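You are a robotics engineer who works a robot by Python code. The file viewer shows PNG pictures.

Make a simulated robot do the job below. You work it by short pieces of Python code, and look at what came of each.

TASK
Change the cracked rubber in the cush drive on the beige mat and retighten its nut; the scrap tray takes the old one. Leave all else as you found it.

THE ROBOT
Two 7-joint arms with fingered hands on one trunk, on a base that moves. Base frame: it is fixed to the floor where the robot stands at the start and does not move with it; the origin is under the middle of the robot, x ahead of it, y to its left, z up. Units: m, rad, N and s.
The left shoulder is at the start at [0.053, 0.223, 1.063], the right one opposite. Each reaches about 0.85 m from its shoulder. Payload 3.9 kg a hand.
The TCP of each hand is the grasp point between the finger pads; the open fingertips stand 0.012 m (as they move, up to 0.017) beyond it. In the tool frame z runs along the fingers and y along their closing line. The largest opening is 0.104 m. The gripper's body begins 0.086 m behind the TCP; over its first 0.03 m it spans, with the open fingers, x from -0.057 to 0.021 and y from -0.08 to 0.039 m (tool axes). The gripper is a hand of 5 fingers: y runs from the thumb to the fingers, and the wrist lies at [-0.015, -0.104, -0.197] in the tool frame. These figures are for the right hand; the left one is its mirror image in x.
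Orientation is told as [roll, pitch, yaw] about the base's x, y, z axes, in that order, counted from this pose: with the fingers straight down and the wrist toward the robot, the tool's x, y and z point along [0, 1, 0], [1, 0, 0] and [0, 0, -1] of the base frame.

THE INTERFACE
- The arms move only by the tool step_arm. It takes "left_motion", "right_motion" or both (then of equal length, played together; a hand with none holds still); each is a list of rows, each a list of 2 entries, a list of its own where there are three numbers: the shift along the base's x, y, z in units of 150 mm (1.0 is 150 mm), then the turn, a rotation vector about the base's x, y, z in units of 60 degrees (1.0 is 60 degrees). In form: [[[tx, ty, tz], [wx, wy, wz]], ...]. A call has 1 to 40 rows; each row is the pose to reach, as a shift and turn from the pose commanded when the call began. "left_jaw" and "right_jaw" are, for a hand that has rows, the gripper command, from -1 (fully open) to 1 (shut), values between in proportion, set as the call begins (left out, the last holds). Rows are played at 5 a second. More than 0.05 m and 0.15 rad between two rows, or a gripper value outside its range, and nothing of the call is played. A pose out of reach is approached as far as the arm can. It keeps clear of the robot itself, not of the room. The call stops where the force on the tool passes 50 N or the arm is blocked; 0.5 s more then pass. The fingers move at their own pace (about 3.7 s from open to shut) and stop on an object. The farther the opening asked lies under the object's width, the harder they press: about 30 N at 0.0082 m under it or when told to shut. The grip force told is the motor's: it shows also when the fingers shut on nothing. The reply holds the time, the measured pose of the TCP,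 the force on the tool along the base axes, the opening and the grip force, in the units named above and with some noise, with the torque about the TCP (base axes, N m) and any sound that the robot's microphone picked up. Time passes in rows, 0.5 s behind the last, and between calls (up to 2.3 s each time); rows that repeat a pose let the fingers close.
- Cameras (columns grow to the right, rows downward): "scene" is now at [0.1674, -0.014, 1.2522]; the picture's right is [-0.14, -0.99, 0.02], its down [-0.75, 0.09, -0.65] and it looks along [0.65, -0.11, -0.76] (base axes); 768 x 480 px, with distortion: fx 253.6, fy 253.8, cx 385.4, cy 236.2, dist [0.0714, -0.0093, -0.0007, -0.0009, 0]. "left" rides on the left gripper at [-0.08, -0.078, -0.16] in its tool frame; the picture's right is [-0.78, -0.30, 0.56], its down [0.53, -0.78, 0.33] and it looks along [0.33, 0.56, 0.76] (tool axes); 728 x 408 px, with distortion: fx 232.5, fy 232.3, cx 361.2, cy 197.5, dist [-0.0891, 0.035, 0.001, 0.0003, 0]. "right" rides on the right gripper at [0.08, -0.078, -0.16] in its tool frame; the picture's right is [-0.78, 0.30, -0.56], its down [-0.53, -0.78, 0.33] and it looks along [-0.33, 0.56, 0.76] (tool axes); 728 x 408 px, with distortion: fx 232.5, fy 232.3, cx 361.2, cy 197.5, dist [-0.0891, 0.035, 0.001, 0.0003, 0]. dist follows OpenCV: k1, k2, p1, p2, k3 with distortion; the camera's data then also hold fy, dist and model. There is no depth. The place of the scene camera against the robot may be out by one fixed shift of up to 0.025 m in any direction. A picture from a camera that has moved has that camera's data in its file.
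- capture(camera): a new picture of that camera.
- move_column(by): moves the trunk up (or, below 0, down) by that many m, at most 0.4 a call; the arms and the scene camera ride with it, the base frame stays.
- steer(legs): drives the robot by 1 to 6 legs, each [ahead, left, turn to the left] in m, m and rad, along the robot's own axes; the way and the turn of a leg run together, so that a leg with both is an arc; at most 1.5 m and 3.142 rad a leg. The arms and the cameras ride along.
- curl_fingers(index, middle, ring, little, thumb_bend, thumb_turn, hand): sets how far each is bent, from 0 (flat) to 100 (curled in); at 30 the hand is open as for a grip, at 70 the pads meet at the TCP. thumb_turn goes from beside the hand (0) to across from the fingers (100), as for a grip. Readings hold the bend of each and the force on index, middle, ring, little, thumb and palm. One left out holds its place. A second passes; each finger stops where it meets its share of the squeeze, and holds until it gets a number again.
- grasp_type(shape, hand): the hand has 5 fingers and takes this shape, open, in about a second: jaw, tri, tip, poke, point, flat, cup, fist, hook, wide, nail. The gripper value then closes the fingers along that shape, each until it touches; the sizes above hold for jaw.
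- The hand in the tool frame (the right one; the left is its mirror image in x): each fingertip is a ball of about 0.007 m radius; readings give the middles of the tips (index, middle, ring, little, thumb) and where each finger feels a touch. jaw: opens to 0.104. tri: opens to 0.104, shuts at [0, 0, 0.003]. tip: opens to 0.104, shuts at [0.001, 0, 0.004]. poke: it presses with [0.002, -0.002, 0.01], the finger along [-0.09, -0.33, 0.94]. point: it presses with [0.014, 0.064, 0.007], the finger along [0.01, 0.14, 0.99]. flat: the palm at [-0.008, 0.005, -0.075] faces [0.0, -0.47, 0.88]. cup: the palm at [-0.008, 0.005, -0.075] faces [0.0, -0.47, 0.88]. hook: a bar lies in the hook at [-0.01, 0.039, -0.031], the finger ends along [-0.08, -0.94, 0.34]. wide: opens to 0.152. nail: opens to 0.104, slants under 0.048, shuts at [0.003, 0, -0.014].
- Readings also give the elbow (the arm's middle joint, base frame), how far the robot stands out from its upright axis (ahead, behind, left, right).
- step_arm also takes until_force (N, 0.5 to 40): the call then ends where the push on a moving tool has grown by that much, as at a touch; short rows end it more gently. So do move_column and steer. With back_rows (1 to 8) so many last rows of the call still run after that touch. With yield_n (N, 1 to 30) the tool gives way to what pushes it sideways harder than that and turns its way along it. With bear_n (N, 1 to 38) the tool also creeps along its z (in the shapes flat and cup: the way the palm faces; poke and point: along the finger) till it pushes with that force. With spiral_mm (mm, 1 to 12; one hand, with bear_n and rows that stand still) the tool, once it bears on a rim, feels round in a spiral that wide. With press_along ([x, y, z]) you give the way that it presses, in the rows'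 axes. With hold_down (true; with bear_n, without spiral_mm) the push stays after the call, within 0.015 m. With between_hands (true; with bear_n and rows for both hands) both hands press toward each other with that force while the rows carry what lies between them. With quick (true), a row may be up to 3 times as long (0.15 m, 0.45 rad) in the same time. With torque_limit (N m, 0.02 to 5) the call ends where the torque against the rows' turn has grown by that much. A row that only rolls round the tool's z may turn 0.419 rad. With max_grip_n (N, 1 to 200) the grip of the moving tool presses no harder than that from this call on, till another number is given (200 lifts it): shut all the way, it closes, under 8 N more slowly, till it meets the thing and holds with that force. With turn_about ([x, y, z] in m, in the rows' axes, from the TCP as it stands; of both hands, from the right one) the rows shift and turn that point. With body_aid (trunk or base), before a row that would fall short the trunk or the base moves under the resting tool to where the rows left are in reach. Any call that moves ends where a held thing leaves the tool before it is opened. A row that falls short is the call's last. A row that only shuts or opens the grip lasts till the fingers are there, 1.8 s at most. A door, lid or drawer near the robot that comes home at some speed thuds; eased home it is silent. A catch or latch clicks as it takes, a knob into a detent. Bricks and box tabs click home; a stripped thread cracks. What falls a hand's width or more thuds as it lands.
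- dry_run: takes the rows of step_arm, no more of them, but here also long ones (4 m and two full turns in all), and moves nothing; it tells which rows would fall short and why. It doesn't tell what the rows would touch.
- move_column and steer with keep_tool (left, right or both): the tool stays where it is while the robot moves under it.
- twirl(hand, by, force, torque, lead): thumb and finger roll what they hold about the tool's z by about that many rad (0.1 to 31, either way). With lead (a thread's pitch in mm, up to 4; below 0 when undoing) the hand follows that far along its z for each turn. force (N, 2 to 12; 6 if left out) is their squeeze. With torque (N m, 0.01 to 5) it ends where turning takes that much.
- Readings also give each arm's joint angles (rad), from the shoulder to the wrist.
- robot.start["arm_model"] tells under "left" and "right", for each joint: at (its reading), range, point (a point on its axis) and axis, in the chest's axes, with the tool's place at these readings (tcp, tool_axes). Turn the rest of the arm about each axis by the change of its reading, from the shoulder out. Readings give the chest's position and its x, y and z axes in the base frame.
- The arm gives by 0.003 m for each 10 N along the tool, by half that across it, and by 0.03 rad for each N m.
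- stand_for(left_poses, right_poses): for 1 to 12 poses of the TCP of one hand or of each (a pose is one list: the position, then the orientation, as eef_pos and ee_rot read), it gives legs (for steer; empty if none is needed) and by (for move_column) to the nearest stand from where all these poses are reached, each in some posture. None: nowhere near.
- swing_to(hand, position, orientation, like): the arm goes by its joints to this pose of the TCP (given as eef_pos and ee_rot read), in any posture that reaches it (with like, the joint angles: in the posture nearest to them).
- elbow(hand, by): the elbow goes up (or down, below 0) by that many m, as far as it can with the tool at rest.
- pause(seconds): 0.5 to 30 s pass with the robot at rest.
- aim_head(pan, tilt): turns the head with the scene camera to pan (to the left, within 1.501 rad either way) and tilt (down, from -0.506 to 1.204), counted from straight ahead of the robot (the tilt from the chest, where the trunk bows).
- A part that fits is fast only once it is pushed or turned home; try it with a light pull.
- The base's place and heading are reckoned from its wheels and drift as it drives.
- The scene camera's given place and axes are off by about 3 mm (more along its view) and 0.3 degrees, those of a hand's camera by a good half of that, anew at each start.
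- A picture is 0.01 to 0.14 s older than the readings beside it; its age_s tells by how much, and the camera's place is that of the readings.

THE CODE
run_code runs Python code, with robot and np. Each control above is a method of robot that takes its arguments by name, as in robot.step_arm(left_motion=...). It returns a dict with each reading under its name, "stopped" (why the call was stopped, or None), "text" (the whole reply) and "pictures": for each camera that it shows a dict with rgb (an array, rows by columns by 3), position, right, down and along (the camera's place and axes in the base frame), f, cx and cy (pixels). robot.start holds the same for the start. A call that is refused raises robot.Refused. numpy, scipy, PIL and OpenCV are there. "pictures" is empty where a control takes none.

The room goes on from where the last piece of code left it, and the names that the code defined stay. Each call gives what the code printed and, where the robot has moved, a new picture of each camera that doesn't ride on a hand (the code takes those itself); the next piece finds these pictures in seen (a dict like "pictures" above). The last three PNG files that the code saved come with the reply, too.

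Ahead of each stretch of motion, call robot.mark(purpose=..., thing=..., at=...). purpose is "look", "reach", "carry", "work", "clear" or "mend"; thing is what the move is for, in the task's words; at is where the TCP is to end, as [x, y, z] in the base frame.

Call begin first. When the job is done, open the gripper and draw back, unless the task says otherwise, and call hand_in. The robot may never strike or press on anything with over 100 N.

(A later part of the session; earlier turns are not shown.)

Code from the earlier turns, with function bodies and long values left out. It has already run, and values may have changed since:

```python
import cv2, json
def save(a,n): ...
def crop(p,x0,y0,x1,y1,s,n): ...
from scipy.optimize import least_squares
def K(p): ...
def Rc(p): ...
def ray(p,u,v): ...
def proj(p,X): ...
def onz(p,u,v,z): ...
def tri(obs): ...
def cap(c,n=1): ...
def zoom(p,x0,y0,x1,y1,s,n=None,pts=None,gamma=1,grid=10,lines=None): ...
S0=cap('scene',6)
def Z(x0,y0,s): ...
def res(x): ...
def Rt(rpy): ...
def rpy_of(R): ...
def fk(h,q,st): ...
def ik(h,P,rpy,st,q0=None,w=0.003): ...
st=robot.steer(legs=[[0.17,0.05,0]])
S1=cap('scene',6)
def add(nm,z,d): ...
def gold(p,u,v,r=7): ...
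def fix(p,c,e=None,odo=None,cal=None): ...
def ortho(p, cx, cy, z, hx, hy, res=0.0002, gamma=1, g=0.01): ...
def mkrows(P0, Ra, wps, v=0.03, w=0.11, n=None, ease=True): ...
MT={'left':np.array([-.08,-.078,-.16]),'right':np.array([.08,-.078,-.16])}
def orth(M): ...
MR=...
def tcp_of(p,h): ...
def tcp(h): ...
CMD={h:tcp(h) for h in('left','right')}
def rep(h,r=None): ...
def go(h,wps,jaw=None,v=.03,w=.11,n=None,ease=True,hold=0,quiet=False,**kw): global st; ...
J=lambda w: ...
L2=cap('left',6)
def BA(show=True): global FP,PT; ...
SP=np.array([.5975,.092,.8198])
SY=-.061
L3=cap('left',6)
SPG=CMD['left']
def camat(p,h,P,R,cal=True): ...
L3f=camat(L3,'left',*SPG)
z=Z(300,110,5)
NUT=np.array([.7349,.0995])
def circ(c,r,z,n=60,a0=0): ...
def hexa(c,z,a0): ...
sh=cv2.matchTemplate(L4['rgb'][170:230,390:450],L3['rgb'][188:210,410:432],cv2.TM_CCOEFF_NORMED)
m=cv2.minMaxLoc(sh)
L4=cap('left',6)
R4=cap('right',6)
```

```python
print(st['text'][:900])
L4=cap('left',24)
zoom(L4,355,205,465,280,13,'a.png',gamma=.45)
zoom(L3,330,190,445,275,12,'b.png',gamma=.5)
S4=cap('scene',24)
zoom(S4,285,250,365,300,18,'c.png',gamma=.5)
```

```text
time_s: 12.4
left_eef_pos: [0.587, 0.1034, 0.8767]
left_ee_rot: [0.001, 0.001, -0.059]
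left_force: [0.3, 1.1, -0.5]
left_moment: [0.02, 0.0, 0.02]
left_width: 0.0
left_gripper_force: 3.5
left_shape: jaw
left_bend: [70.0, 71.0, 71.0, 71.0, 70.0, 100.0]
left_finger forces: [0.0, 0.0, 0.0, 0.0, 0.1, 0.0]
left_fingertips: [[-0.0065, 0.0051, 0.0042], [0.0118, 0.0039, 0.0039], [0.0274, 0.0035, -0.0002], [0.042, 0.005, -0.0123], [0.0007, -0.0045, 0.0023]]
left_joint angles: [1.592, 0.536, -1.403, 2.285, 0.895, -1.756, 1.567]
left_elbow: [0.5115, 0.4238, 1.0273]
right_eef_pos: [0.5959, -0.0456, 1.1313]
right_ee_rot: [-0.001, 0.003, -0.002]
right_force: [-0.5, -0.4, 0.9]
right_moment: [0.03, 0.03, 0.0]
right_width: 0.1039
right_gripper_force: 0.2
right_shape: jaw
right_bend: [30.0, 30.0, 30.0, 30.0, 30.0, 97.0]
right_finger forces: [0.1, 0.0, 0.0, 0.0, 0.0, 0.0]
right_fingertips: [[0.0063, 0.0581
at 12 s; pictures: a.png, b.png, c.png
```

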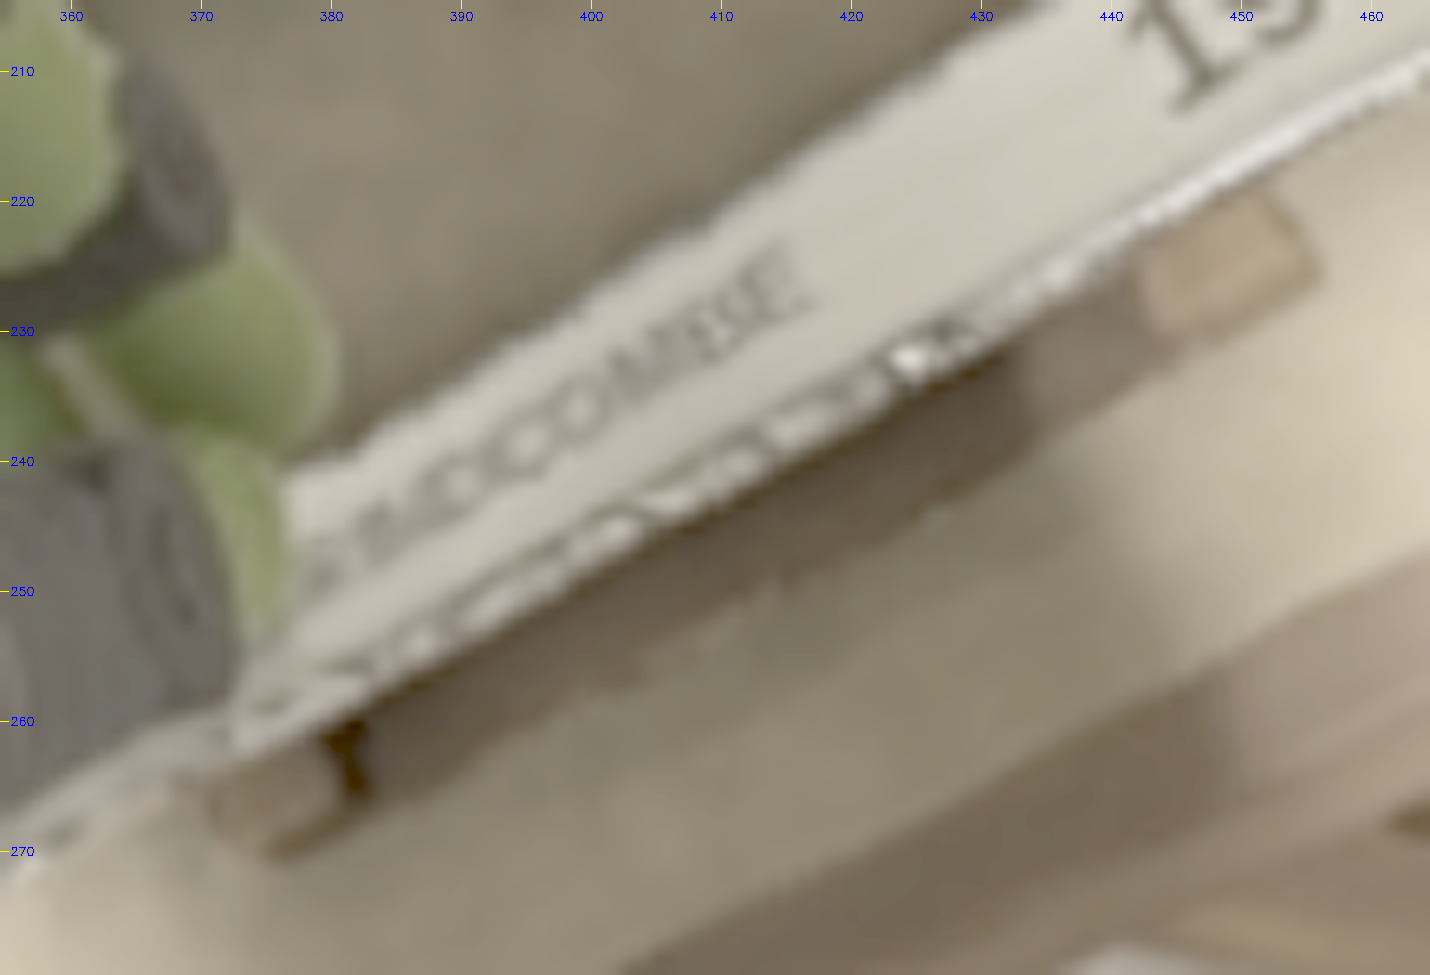

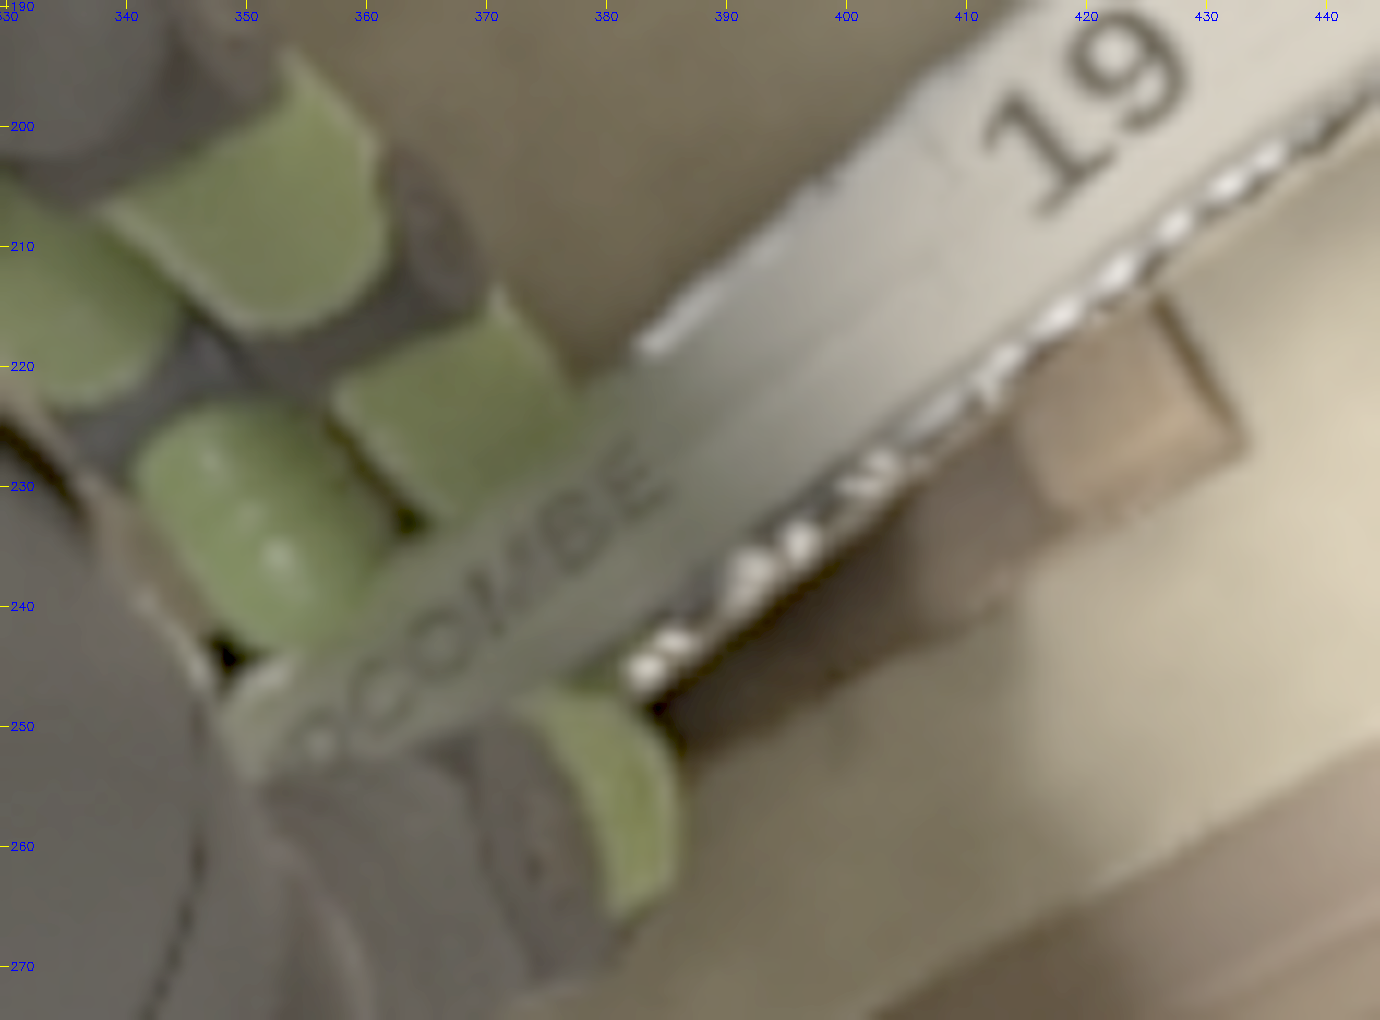

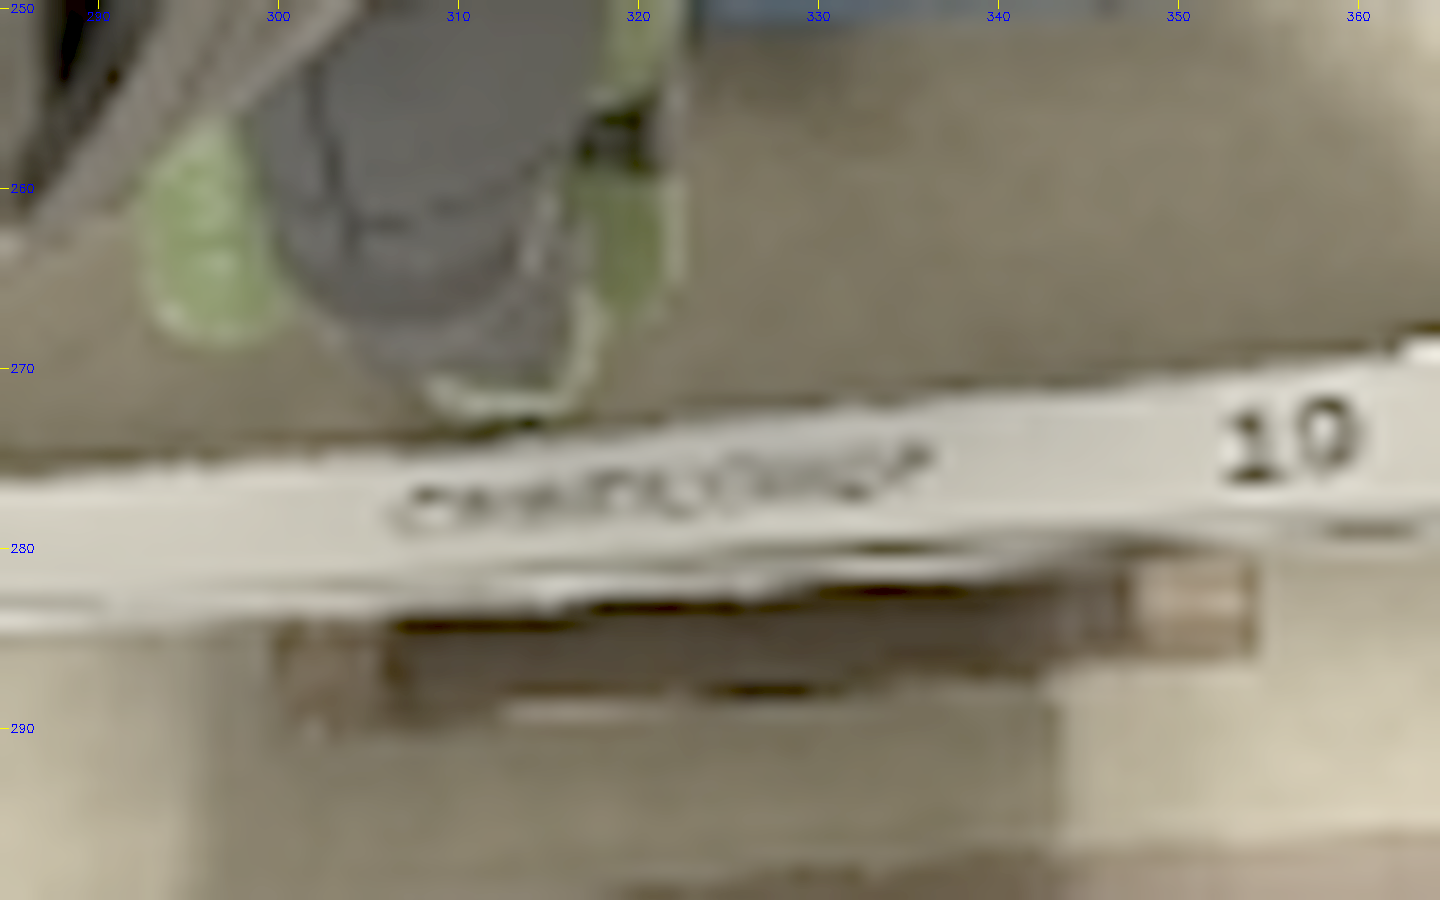

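```python
def pnp(p,c,d,z=None,sp=.001,sr=.0015):
    X=np.array([PT[k] for k in d]);uv=np.array([z(*v) if z else v for v in d.values()])
    s=least_squares(lambda e:np.r_[(proj(fix(p,c,e),X)-uv).ravel()/.3,e/([sp]*3+[sr]*3)],np.zeros(6),x_scale=.001)
    q=fix(p,c,s.x);print('pnp shift',q['position']-fix(p,c)['position'],'res',np.round(s.fun[:-6]*.3,1));return q
L4f=fix(L4,'L')
a=[ortho(q,.64,.075,.8207,.07,.11,.00015,gamma=.7) for q in (L4f,)]
save(np.vstack(a),'a.png')
print(proj(L4f,[PT['sR'],PT['plateR']]),Z(340,80,6)(365,491),Z(340,80,6)(440,512))
```

```text
[[401.7305 162.1283]
 [414.3424 165.9948]] (400.4166666666667, 161.41666666666669) (412.9166666666667, 164.91666666666669)
at 12 s; pictures: a.png
```

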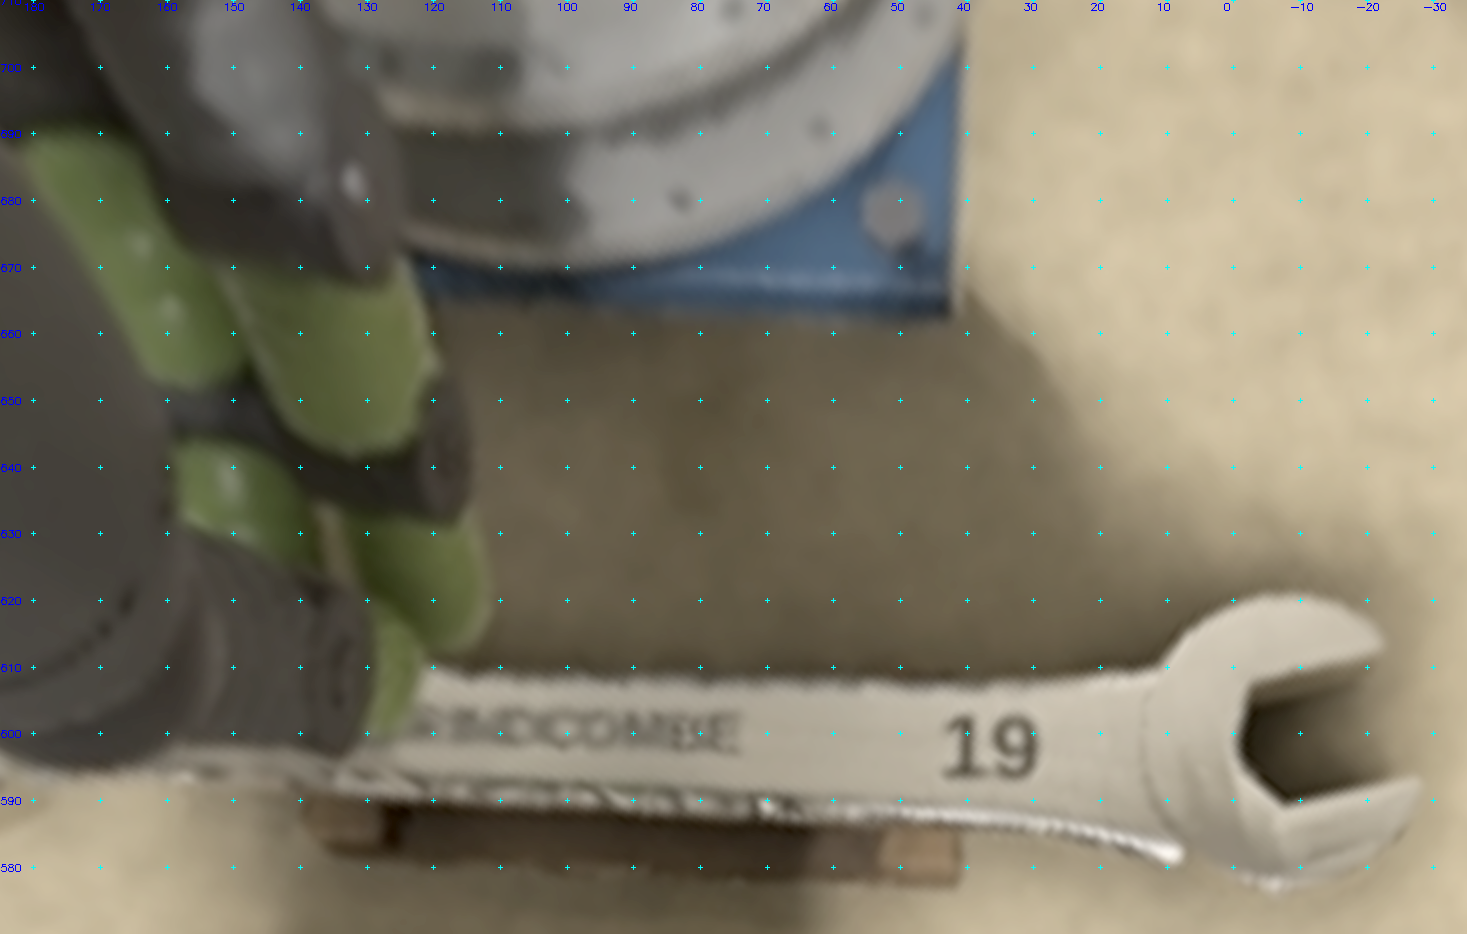

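```python
def meas(h):
    P,R=tcp(h);return (P+np.array(st[h+'_eef_pos']))/2,Rt((rpy_of(R)+np.array(st[h+'_ee_rot']))/2)
def go(h,wps,jaw=None,v=.03,w=.11,n=None,ease=True,hold=0,quiet=False,**kw):
    global st
    rows=mkrows(*CMD[h],wps,v,w,n,ease);rows+= [rows[-1]]*hold
    a={h+'_motion':rows};
    if jaw is not None:a[h+'_jaw']=float(jaw)
    st=robot.step_arm(**a,**kw)
    if st['stopped'] or any(k in kw for k in('bear_n','yield_n')): CMD[h]=meas(h)
    else: CMD[h]=(np.array(wps[-1][0],float),Rt(wps[-1][1]))
    if not quiet: rep(h)
    return st
CMD['left']=(np.array([.5872,.1028,.877]),Rt([.001,0,-.061]))
robot.mark(purpose='mend',thing='spanner',at=[.6005,.089,.817])
SY=-.16
go('left',[([.589,.094,.85],[0,0,-.13]),([.6005,.089,.836],[0,0,SY])],jaw=J(.036),n=6,hold=1)
print(st['left_fingertips'])
go('left',[([.6005,.089,.8155],[0,0,SY])],v=.004,until_force=3,hold=2)
print(st['left_fingertips'])
L5=cap('left',6);zoom(L5,300,110,560,310,5,'a.png',gamma=.8)
```

```text
t 14.0 STOP None
  left tcp [0.6015 0.0898 0.8349] [ 0.0035 -0.0028 -0.165 ] read [0.6013, 0.0893, 0.8349] [0.003, -0.002, -0.162] cmd [0.6005 0.089  0.836 ] [ 0.    0.   -0.16]
  F [0.6, -0.3, 0.0] M [0.0, -0.01, 0.02] w 0.0348 g 0.1 ff [0.0, 0.0, 0.0, 0.0, 0.0, 0.0]
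   left joints allow a turn about the tool's z of [4.189, -1.571]
[[-0.0063, 0.0253, 0.0045], [0.0108, 0.0248, 0.0039], [0.0273, 0.0256, -0.0004], [0.0435, 0.0276, -0.0122], [0.0007, -0.0258, 0.0026]]
t 15.9 STOP None
  left tcp [0.6005 0.0903 0.8145] [ 0.0018 -0.0031 -0.1624] read [0.6001, 0.0899, 0.8147] [0.001, -0.002, -0.162] cmd [0.6005 0.089  0.8155] [ 0.    0.   -0.16]
  F [0.4, -0.1, 1.2] M [0.03, 0.03, 0.01] w 0.0348 g 0.0 ff [0.0, 0.0, 0.1, 0.0, 0.8, 0.0]
   left_mean force [-0.13, -0.13, 0.78]
   left_touch [None, None, None, None, [-0.004, -0.0303, 0.0115]]
   right_mean force [0.26, 0.04, 0.16]
   left joints allow a turn about the tool's z of [4.189, -1.571]
[[-0.0063, 0.0253, 0.0045], [0.0108, 0.0248, 0.0039], [0.0273, 0.0256, -0.0004], [0.0435, 0.0276, -0.0122], [0.0007, -0.0258, 0.0026]]
at 16 s; pictures: scene, a.png
```

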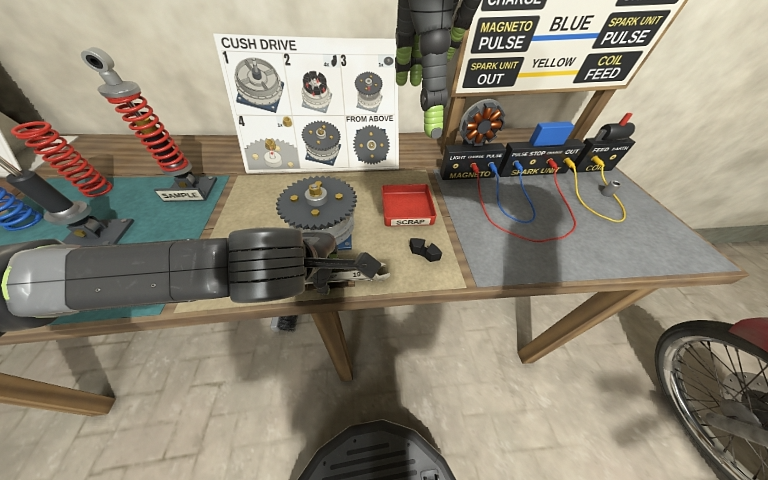

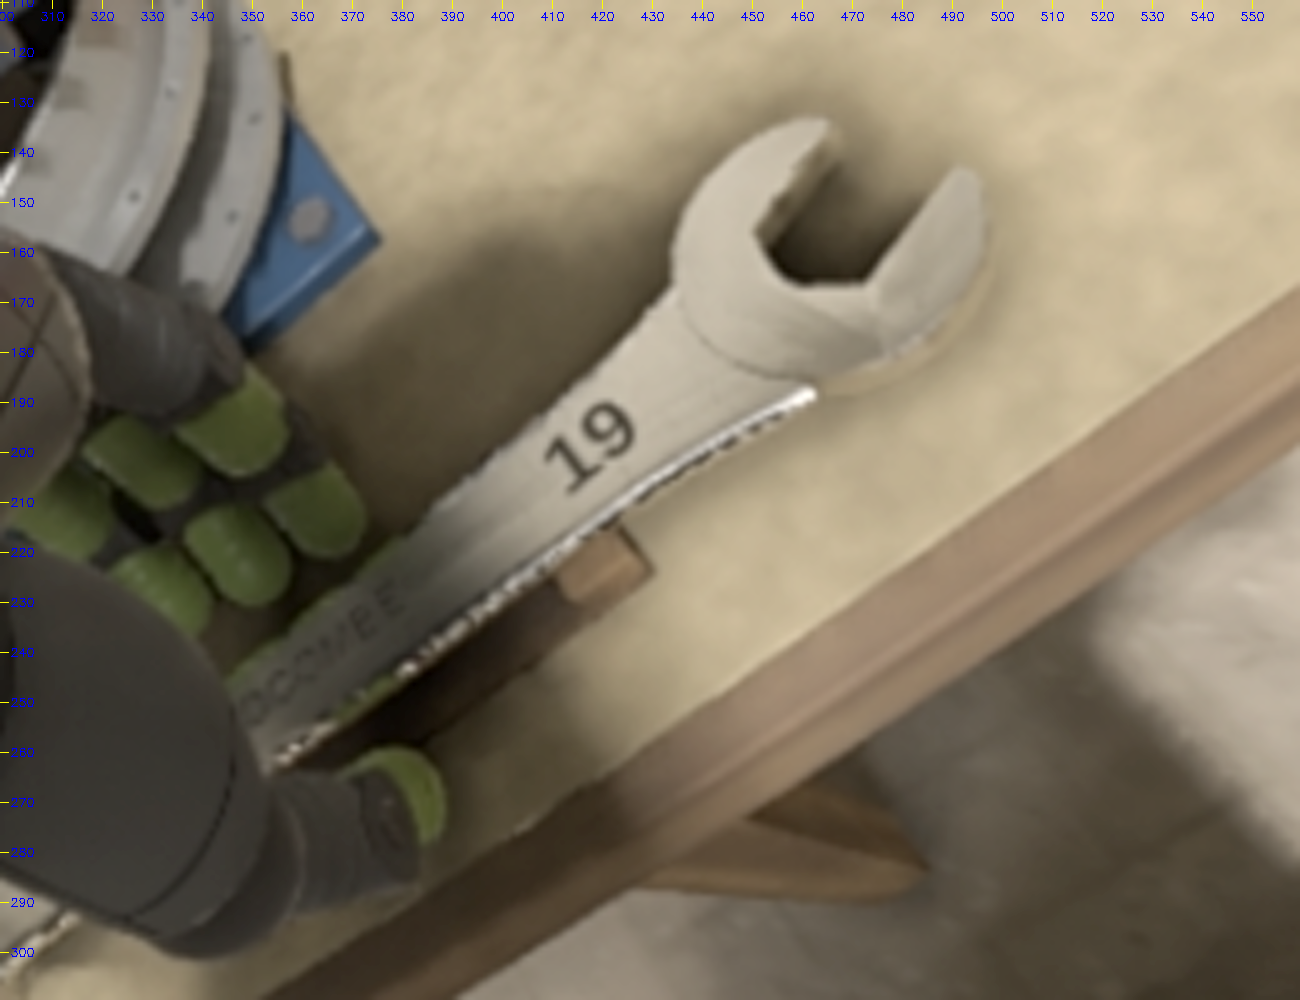

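```python
CMD['left']=(np.array([.6006,.0898,.8146]),Rt([.002,-.0025,-.1625]))
SPG=(np.array([.6006,.0898,.8168]),[.002,-.0025,-.1625])
go('left',[SPG],jaw=1,hold=6)
print(st['left_fingertips'])
L6=cap('left',6);zoom(L6,300,110,560,310,5,'a.png',gamma=.8)
```

```text
t 17.8 STOP None
  left tcp [0.6012 0.0912 0.8166] [ 0.0005 -0.0037 -0.1627] read [0.6006, 0.0894, 0.8154] [0.001, -0.002, -0.162] cmd [0.6006 0.0898 0.8168] [ 0.002  -0.0025 -0.1625]
  F [0.5, 0.6, -0.8] M [-0.01, 0.03, -0.03] w 0.006 g 29.6 ff [0.9, 0.0, 0.0, 0.7, 0.7, 0.1]
   left_mean force [0.4, 0.06, 0.18]
   left_touch [[-0.0103, 0.0099, -0.0159], None, None, [0.045, 0.0078, -0.0234], [-0.0011, -0.0005, -0.0257]]
   right_mean force [-0.07, -0.23, 0.12]
   left joints allow a turn about the tool's z of [4.189, -1.571]
[[-0.0068, 0.0052, 0.0021], [0.0093, 0.0035, 0.0007], [0.0265, 0.0018, -0.0016], [0.0427, 0.0074, -0.0121], [-0.0001, 0.005, -0.0048]]
at 18 s; pictures: scene, a.png
```

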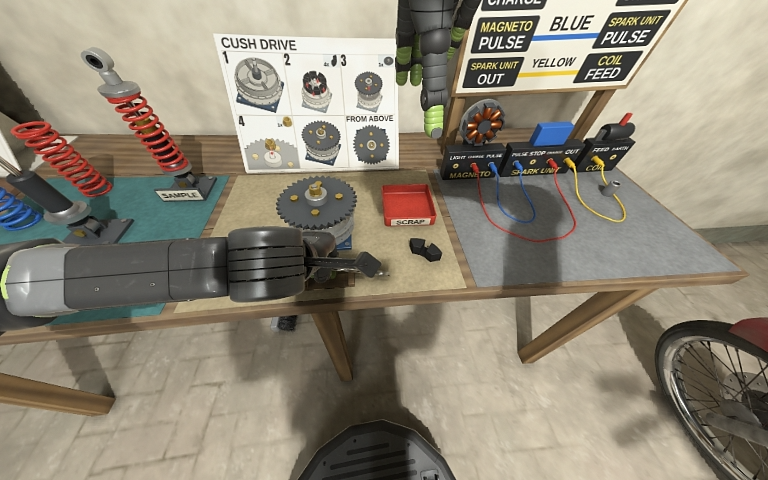

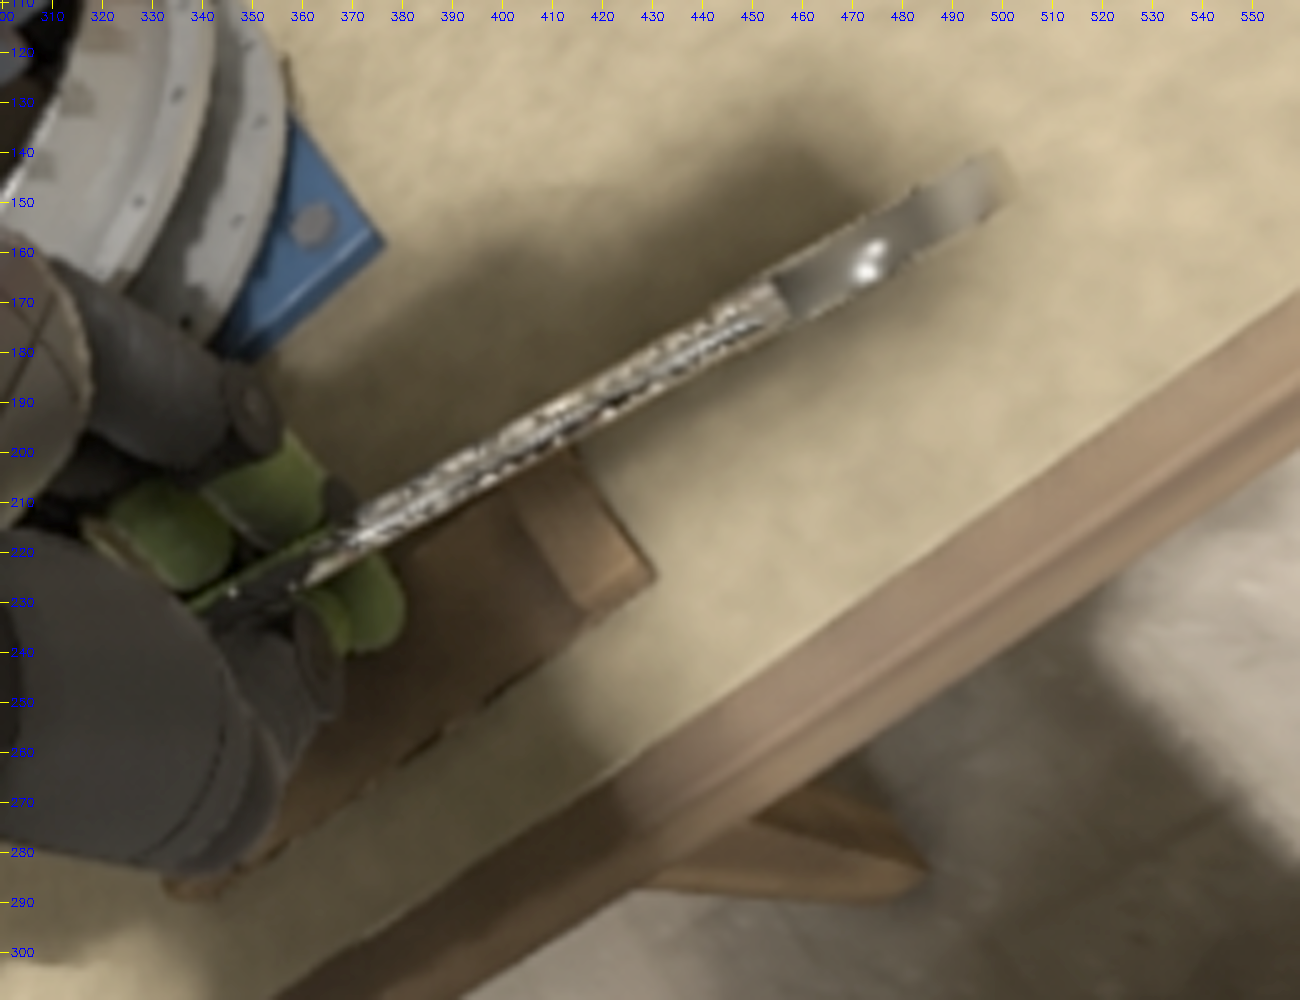

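```python
robot.mark(purpose='mend',thing='spanner',at=[.598,.0898,.818])
SPG=(np.array([.598,.0898,.8180]),[.002,-.0025,-.1625])
go('left',[SPG],jaw=J(.028),hold=6)
print(st['left_fingertips'])
L7=cap('left',6);zoom(L7,300,110,560,310,5,'a.png',gamma=.8)
save(ortho(fix(L7,'L'),.6,.06,.819,.04,.09,.00013,gamma=.7),'b.png')
```

```text
t 19.4 STOP None
  left tcp [0.598  0.0914 0.8188] [ 0.0025 -0.0052 -0.1629] read [0.5983, 0.0897, 0.8172] [0.003, -0.004, -0.16] cmd [0.598  0.0898 0.818 ] [ 0.002  -0.0025 -0.1625]
  F [-0.1, 0.1, 0.1] M [0.03, -0.06, 0.01] w 0.0302 g 0.2 ff [0.0, 0.0, 0.0, 0.0, 0.0, 0.0]
   left_mean force [-0.17, -0.13, -0.83]
   right_mean force [0.04, -0.03, -0.08]
   left joints allow a turn about the tool's z of [4.189, -1.571]
[[-0.0059, 0.0203, 0.0044], [0.0107, 0.0222, 0.0044], [0.0281, 0.0221, 0.0009], [0.0425, 0.024, -0.0124], [-0.0002, -0.0243, 0.0031]]
at 19 s; pictures: scene, a.png, b.png
```

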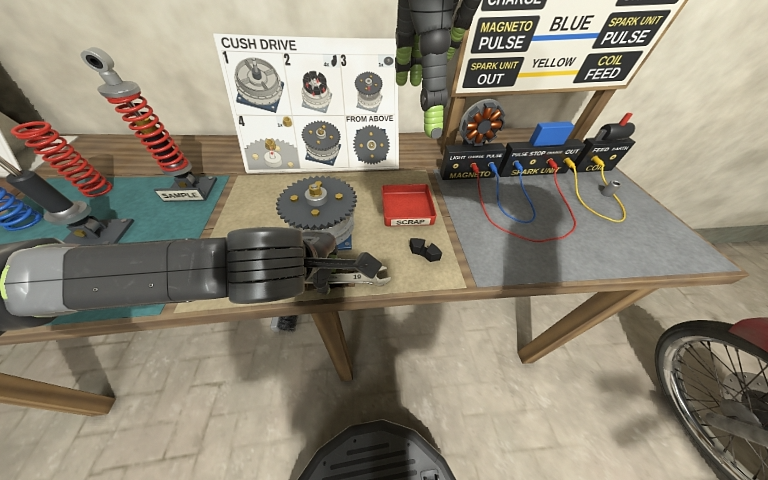

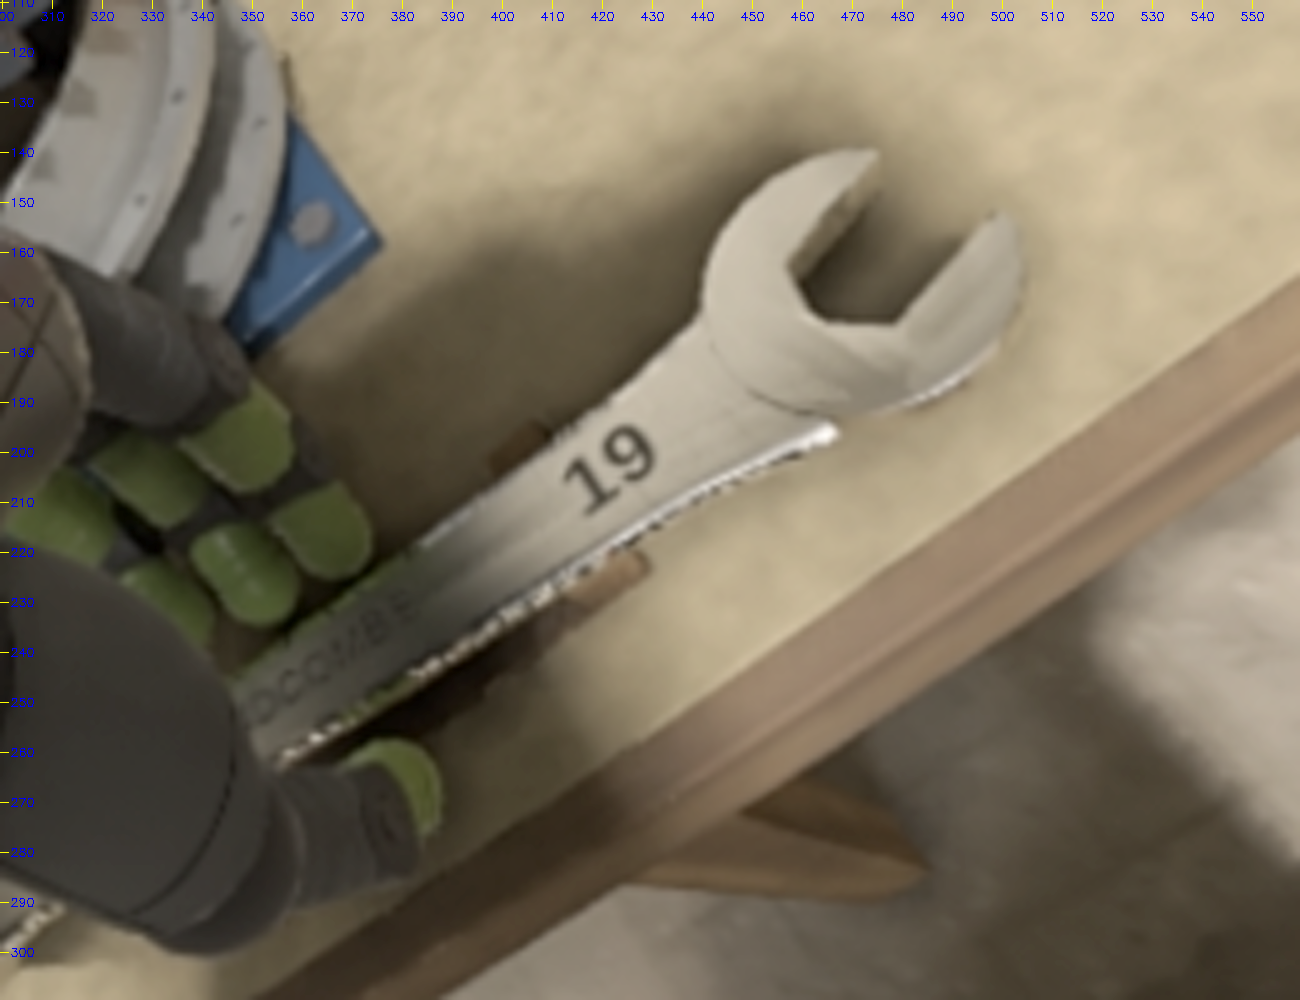

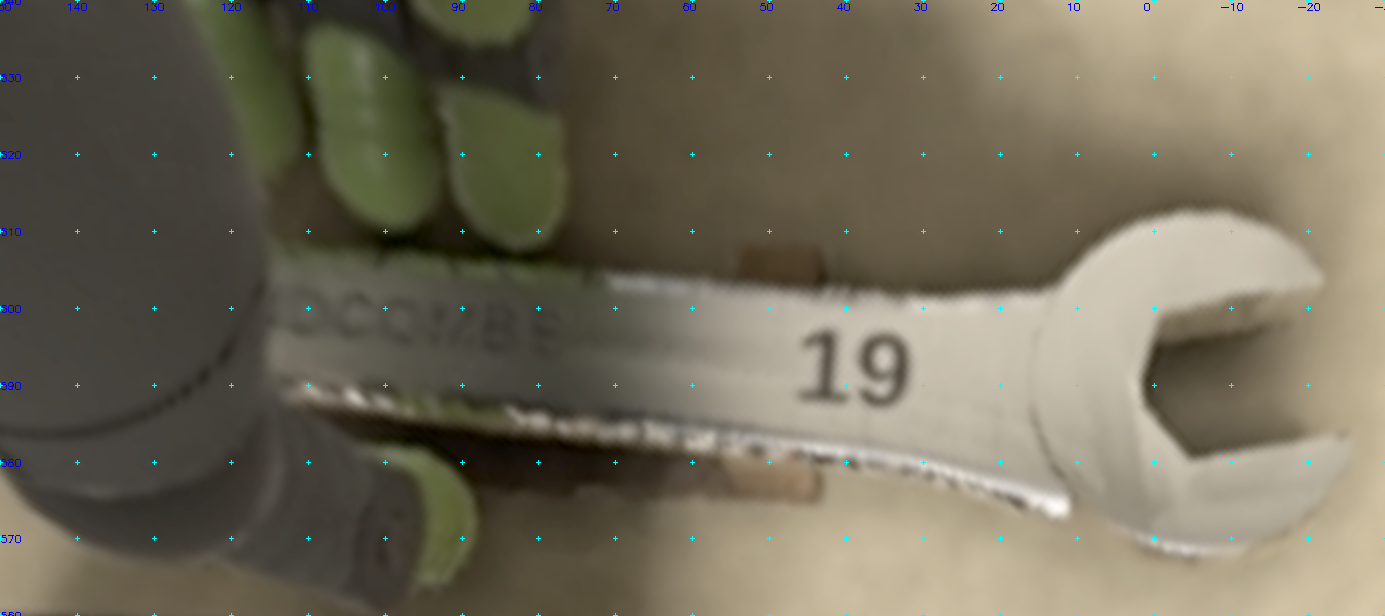

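```python
go('left',[SPG],jaw=1,hold=7,max_grip_n=7.9)
print(st['left_fingertips'])
L8=cap('left',6);zoom(L8,300,110,560,310,5,'a.png',gamma=.8)
```

```text
t 22.4 STOP None
  left tcp [0.598  0.0915 0.8183] [ 0.0026 -0.0046 -0.1628] read [0.5987, 0.0889, 0.8163] [0.003, -0.004, -0.16] cmd [0.598  0.0898 0.818 ] [ 0.002  -0.0025 -0.1625]
  F [-0.3, -0.3, -0.4] M [0.01, -0.02, -0.02] w 0.0078 g 8.0 ff [2.0, 0.0, 0.0, 0.1, 2.1, 0.0]
   left_mean force [0.06, -0.19, 0.11]
   left_touch [[-0.0071, 0.0022, -0.0031], None, None, None, [0.0003, -0.0041, -0.0039]]
   right_mean force [0.03, 0.04, 0.06]
   left joints allow a turn about the tool's z of [4.189, -1.571]
[[-0.0063, 0.004, 0.0015], [0.0117, 0.0045, 0.0021], [0.027, 0.0054, 0.0], [0.0427, 0.0099, -0.0117], [0.0004, -0.0095, 0.0004]]
at 22 s; pictures: scene, a.png
```

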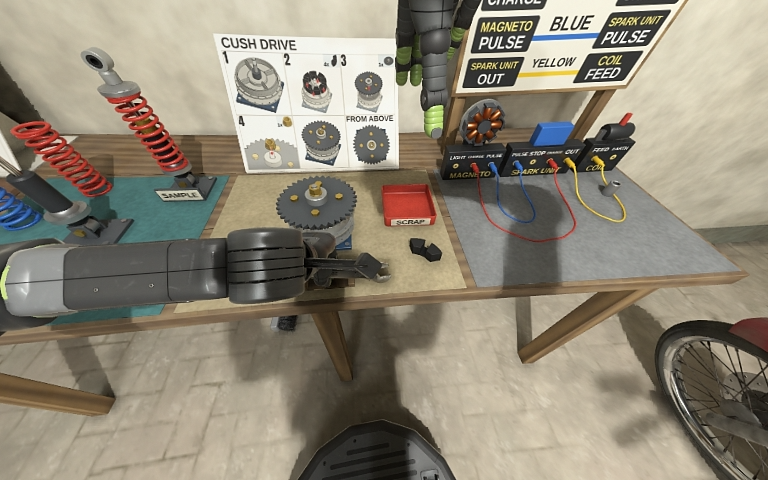

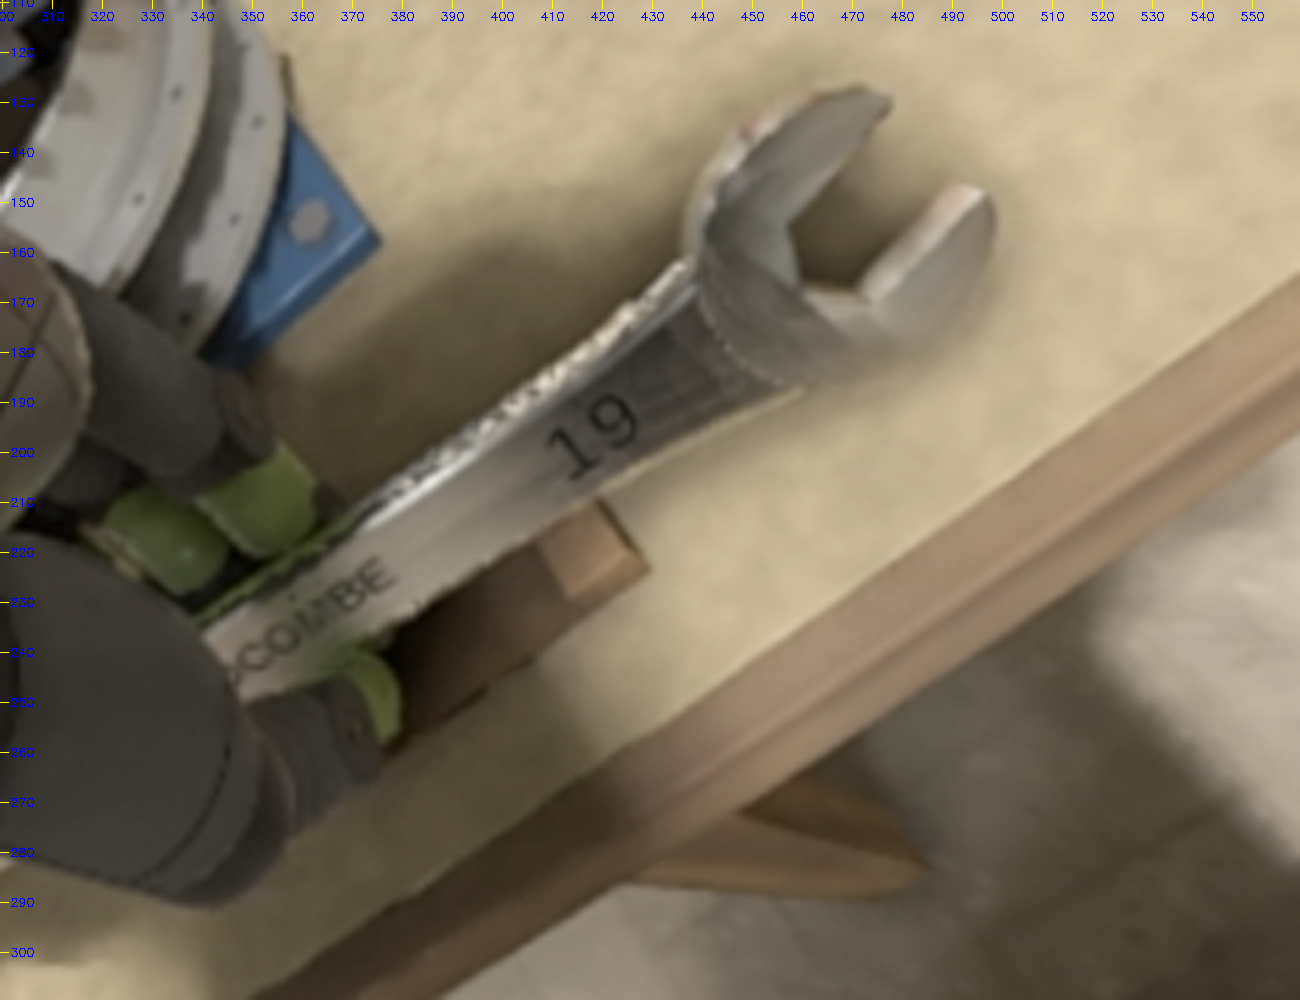

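```python
Rn=cap('right',16);Sn=cap('scene',16)
a=np.hstack([zoom(Rn,305,280,365,340,12),zoom(Rn,350,150,410,210,12)])
b=np.hstack([zoom(S0,0,140,60,200,12),zoom(S0,65,115,125,175,12)])
save(np.vstack([a,b]),'a.png')
save(np.vstack([np.hstack([zoom(Sn,405,85,465,145,12),zoom(S1,50,85,110,145,12)]),np.hstack([zoom(L2,340,240,400,300,12,gamma=.7),zoom(L8,335,205,395,265,12,gamma=.7)])]),'b.png')
```

```text
at 22 s; pictures: a.png, b.png
```

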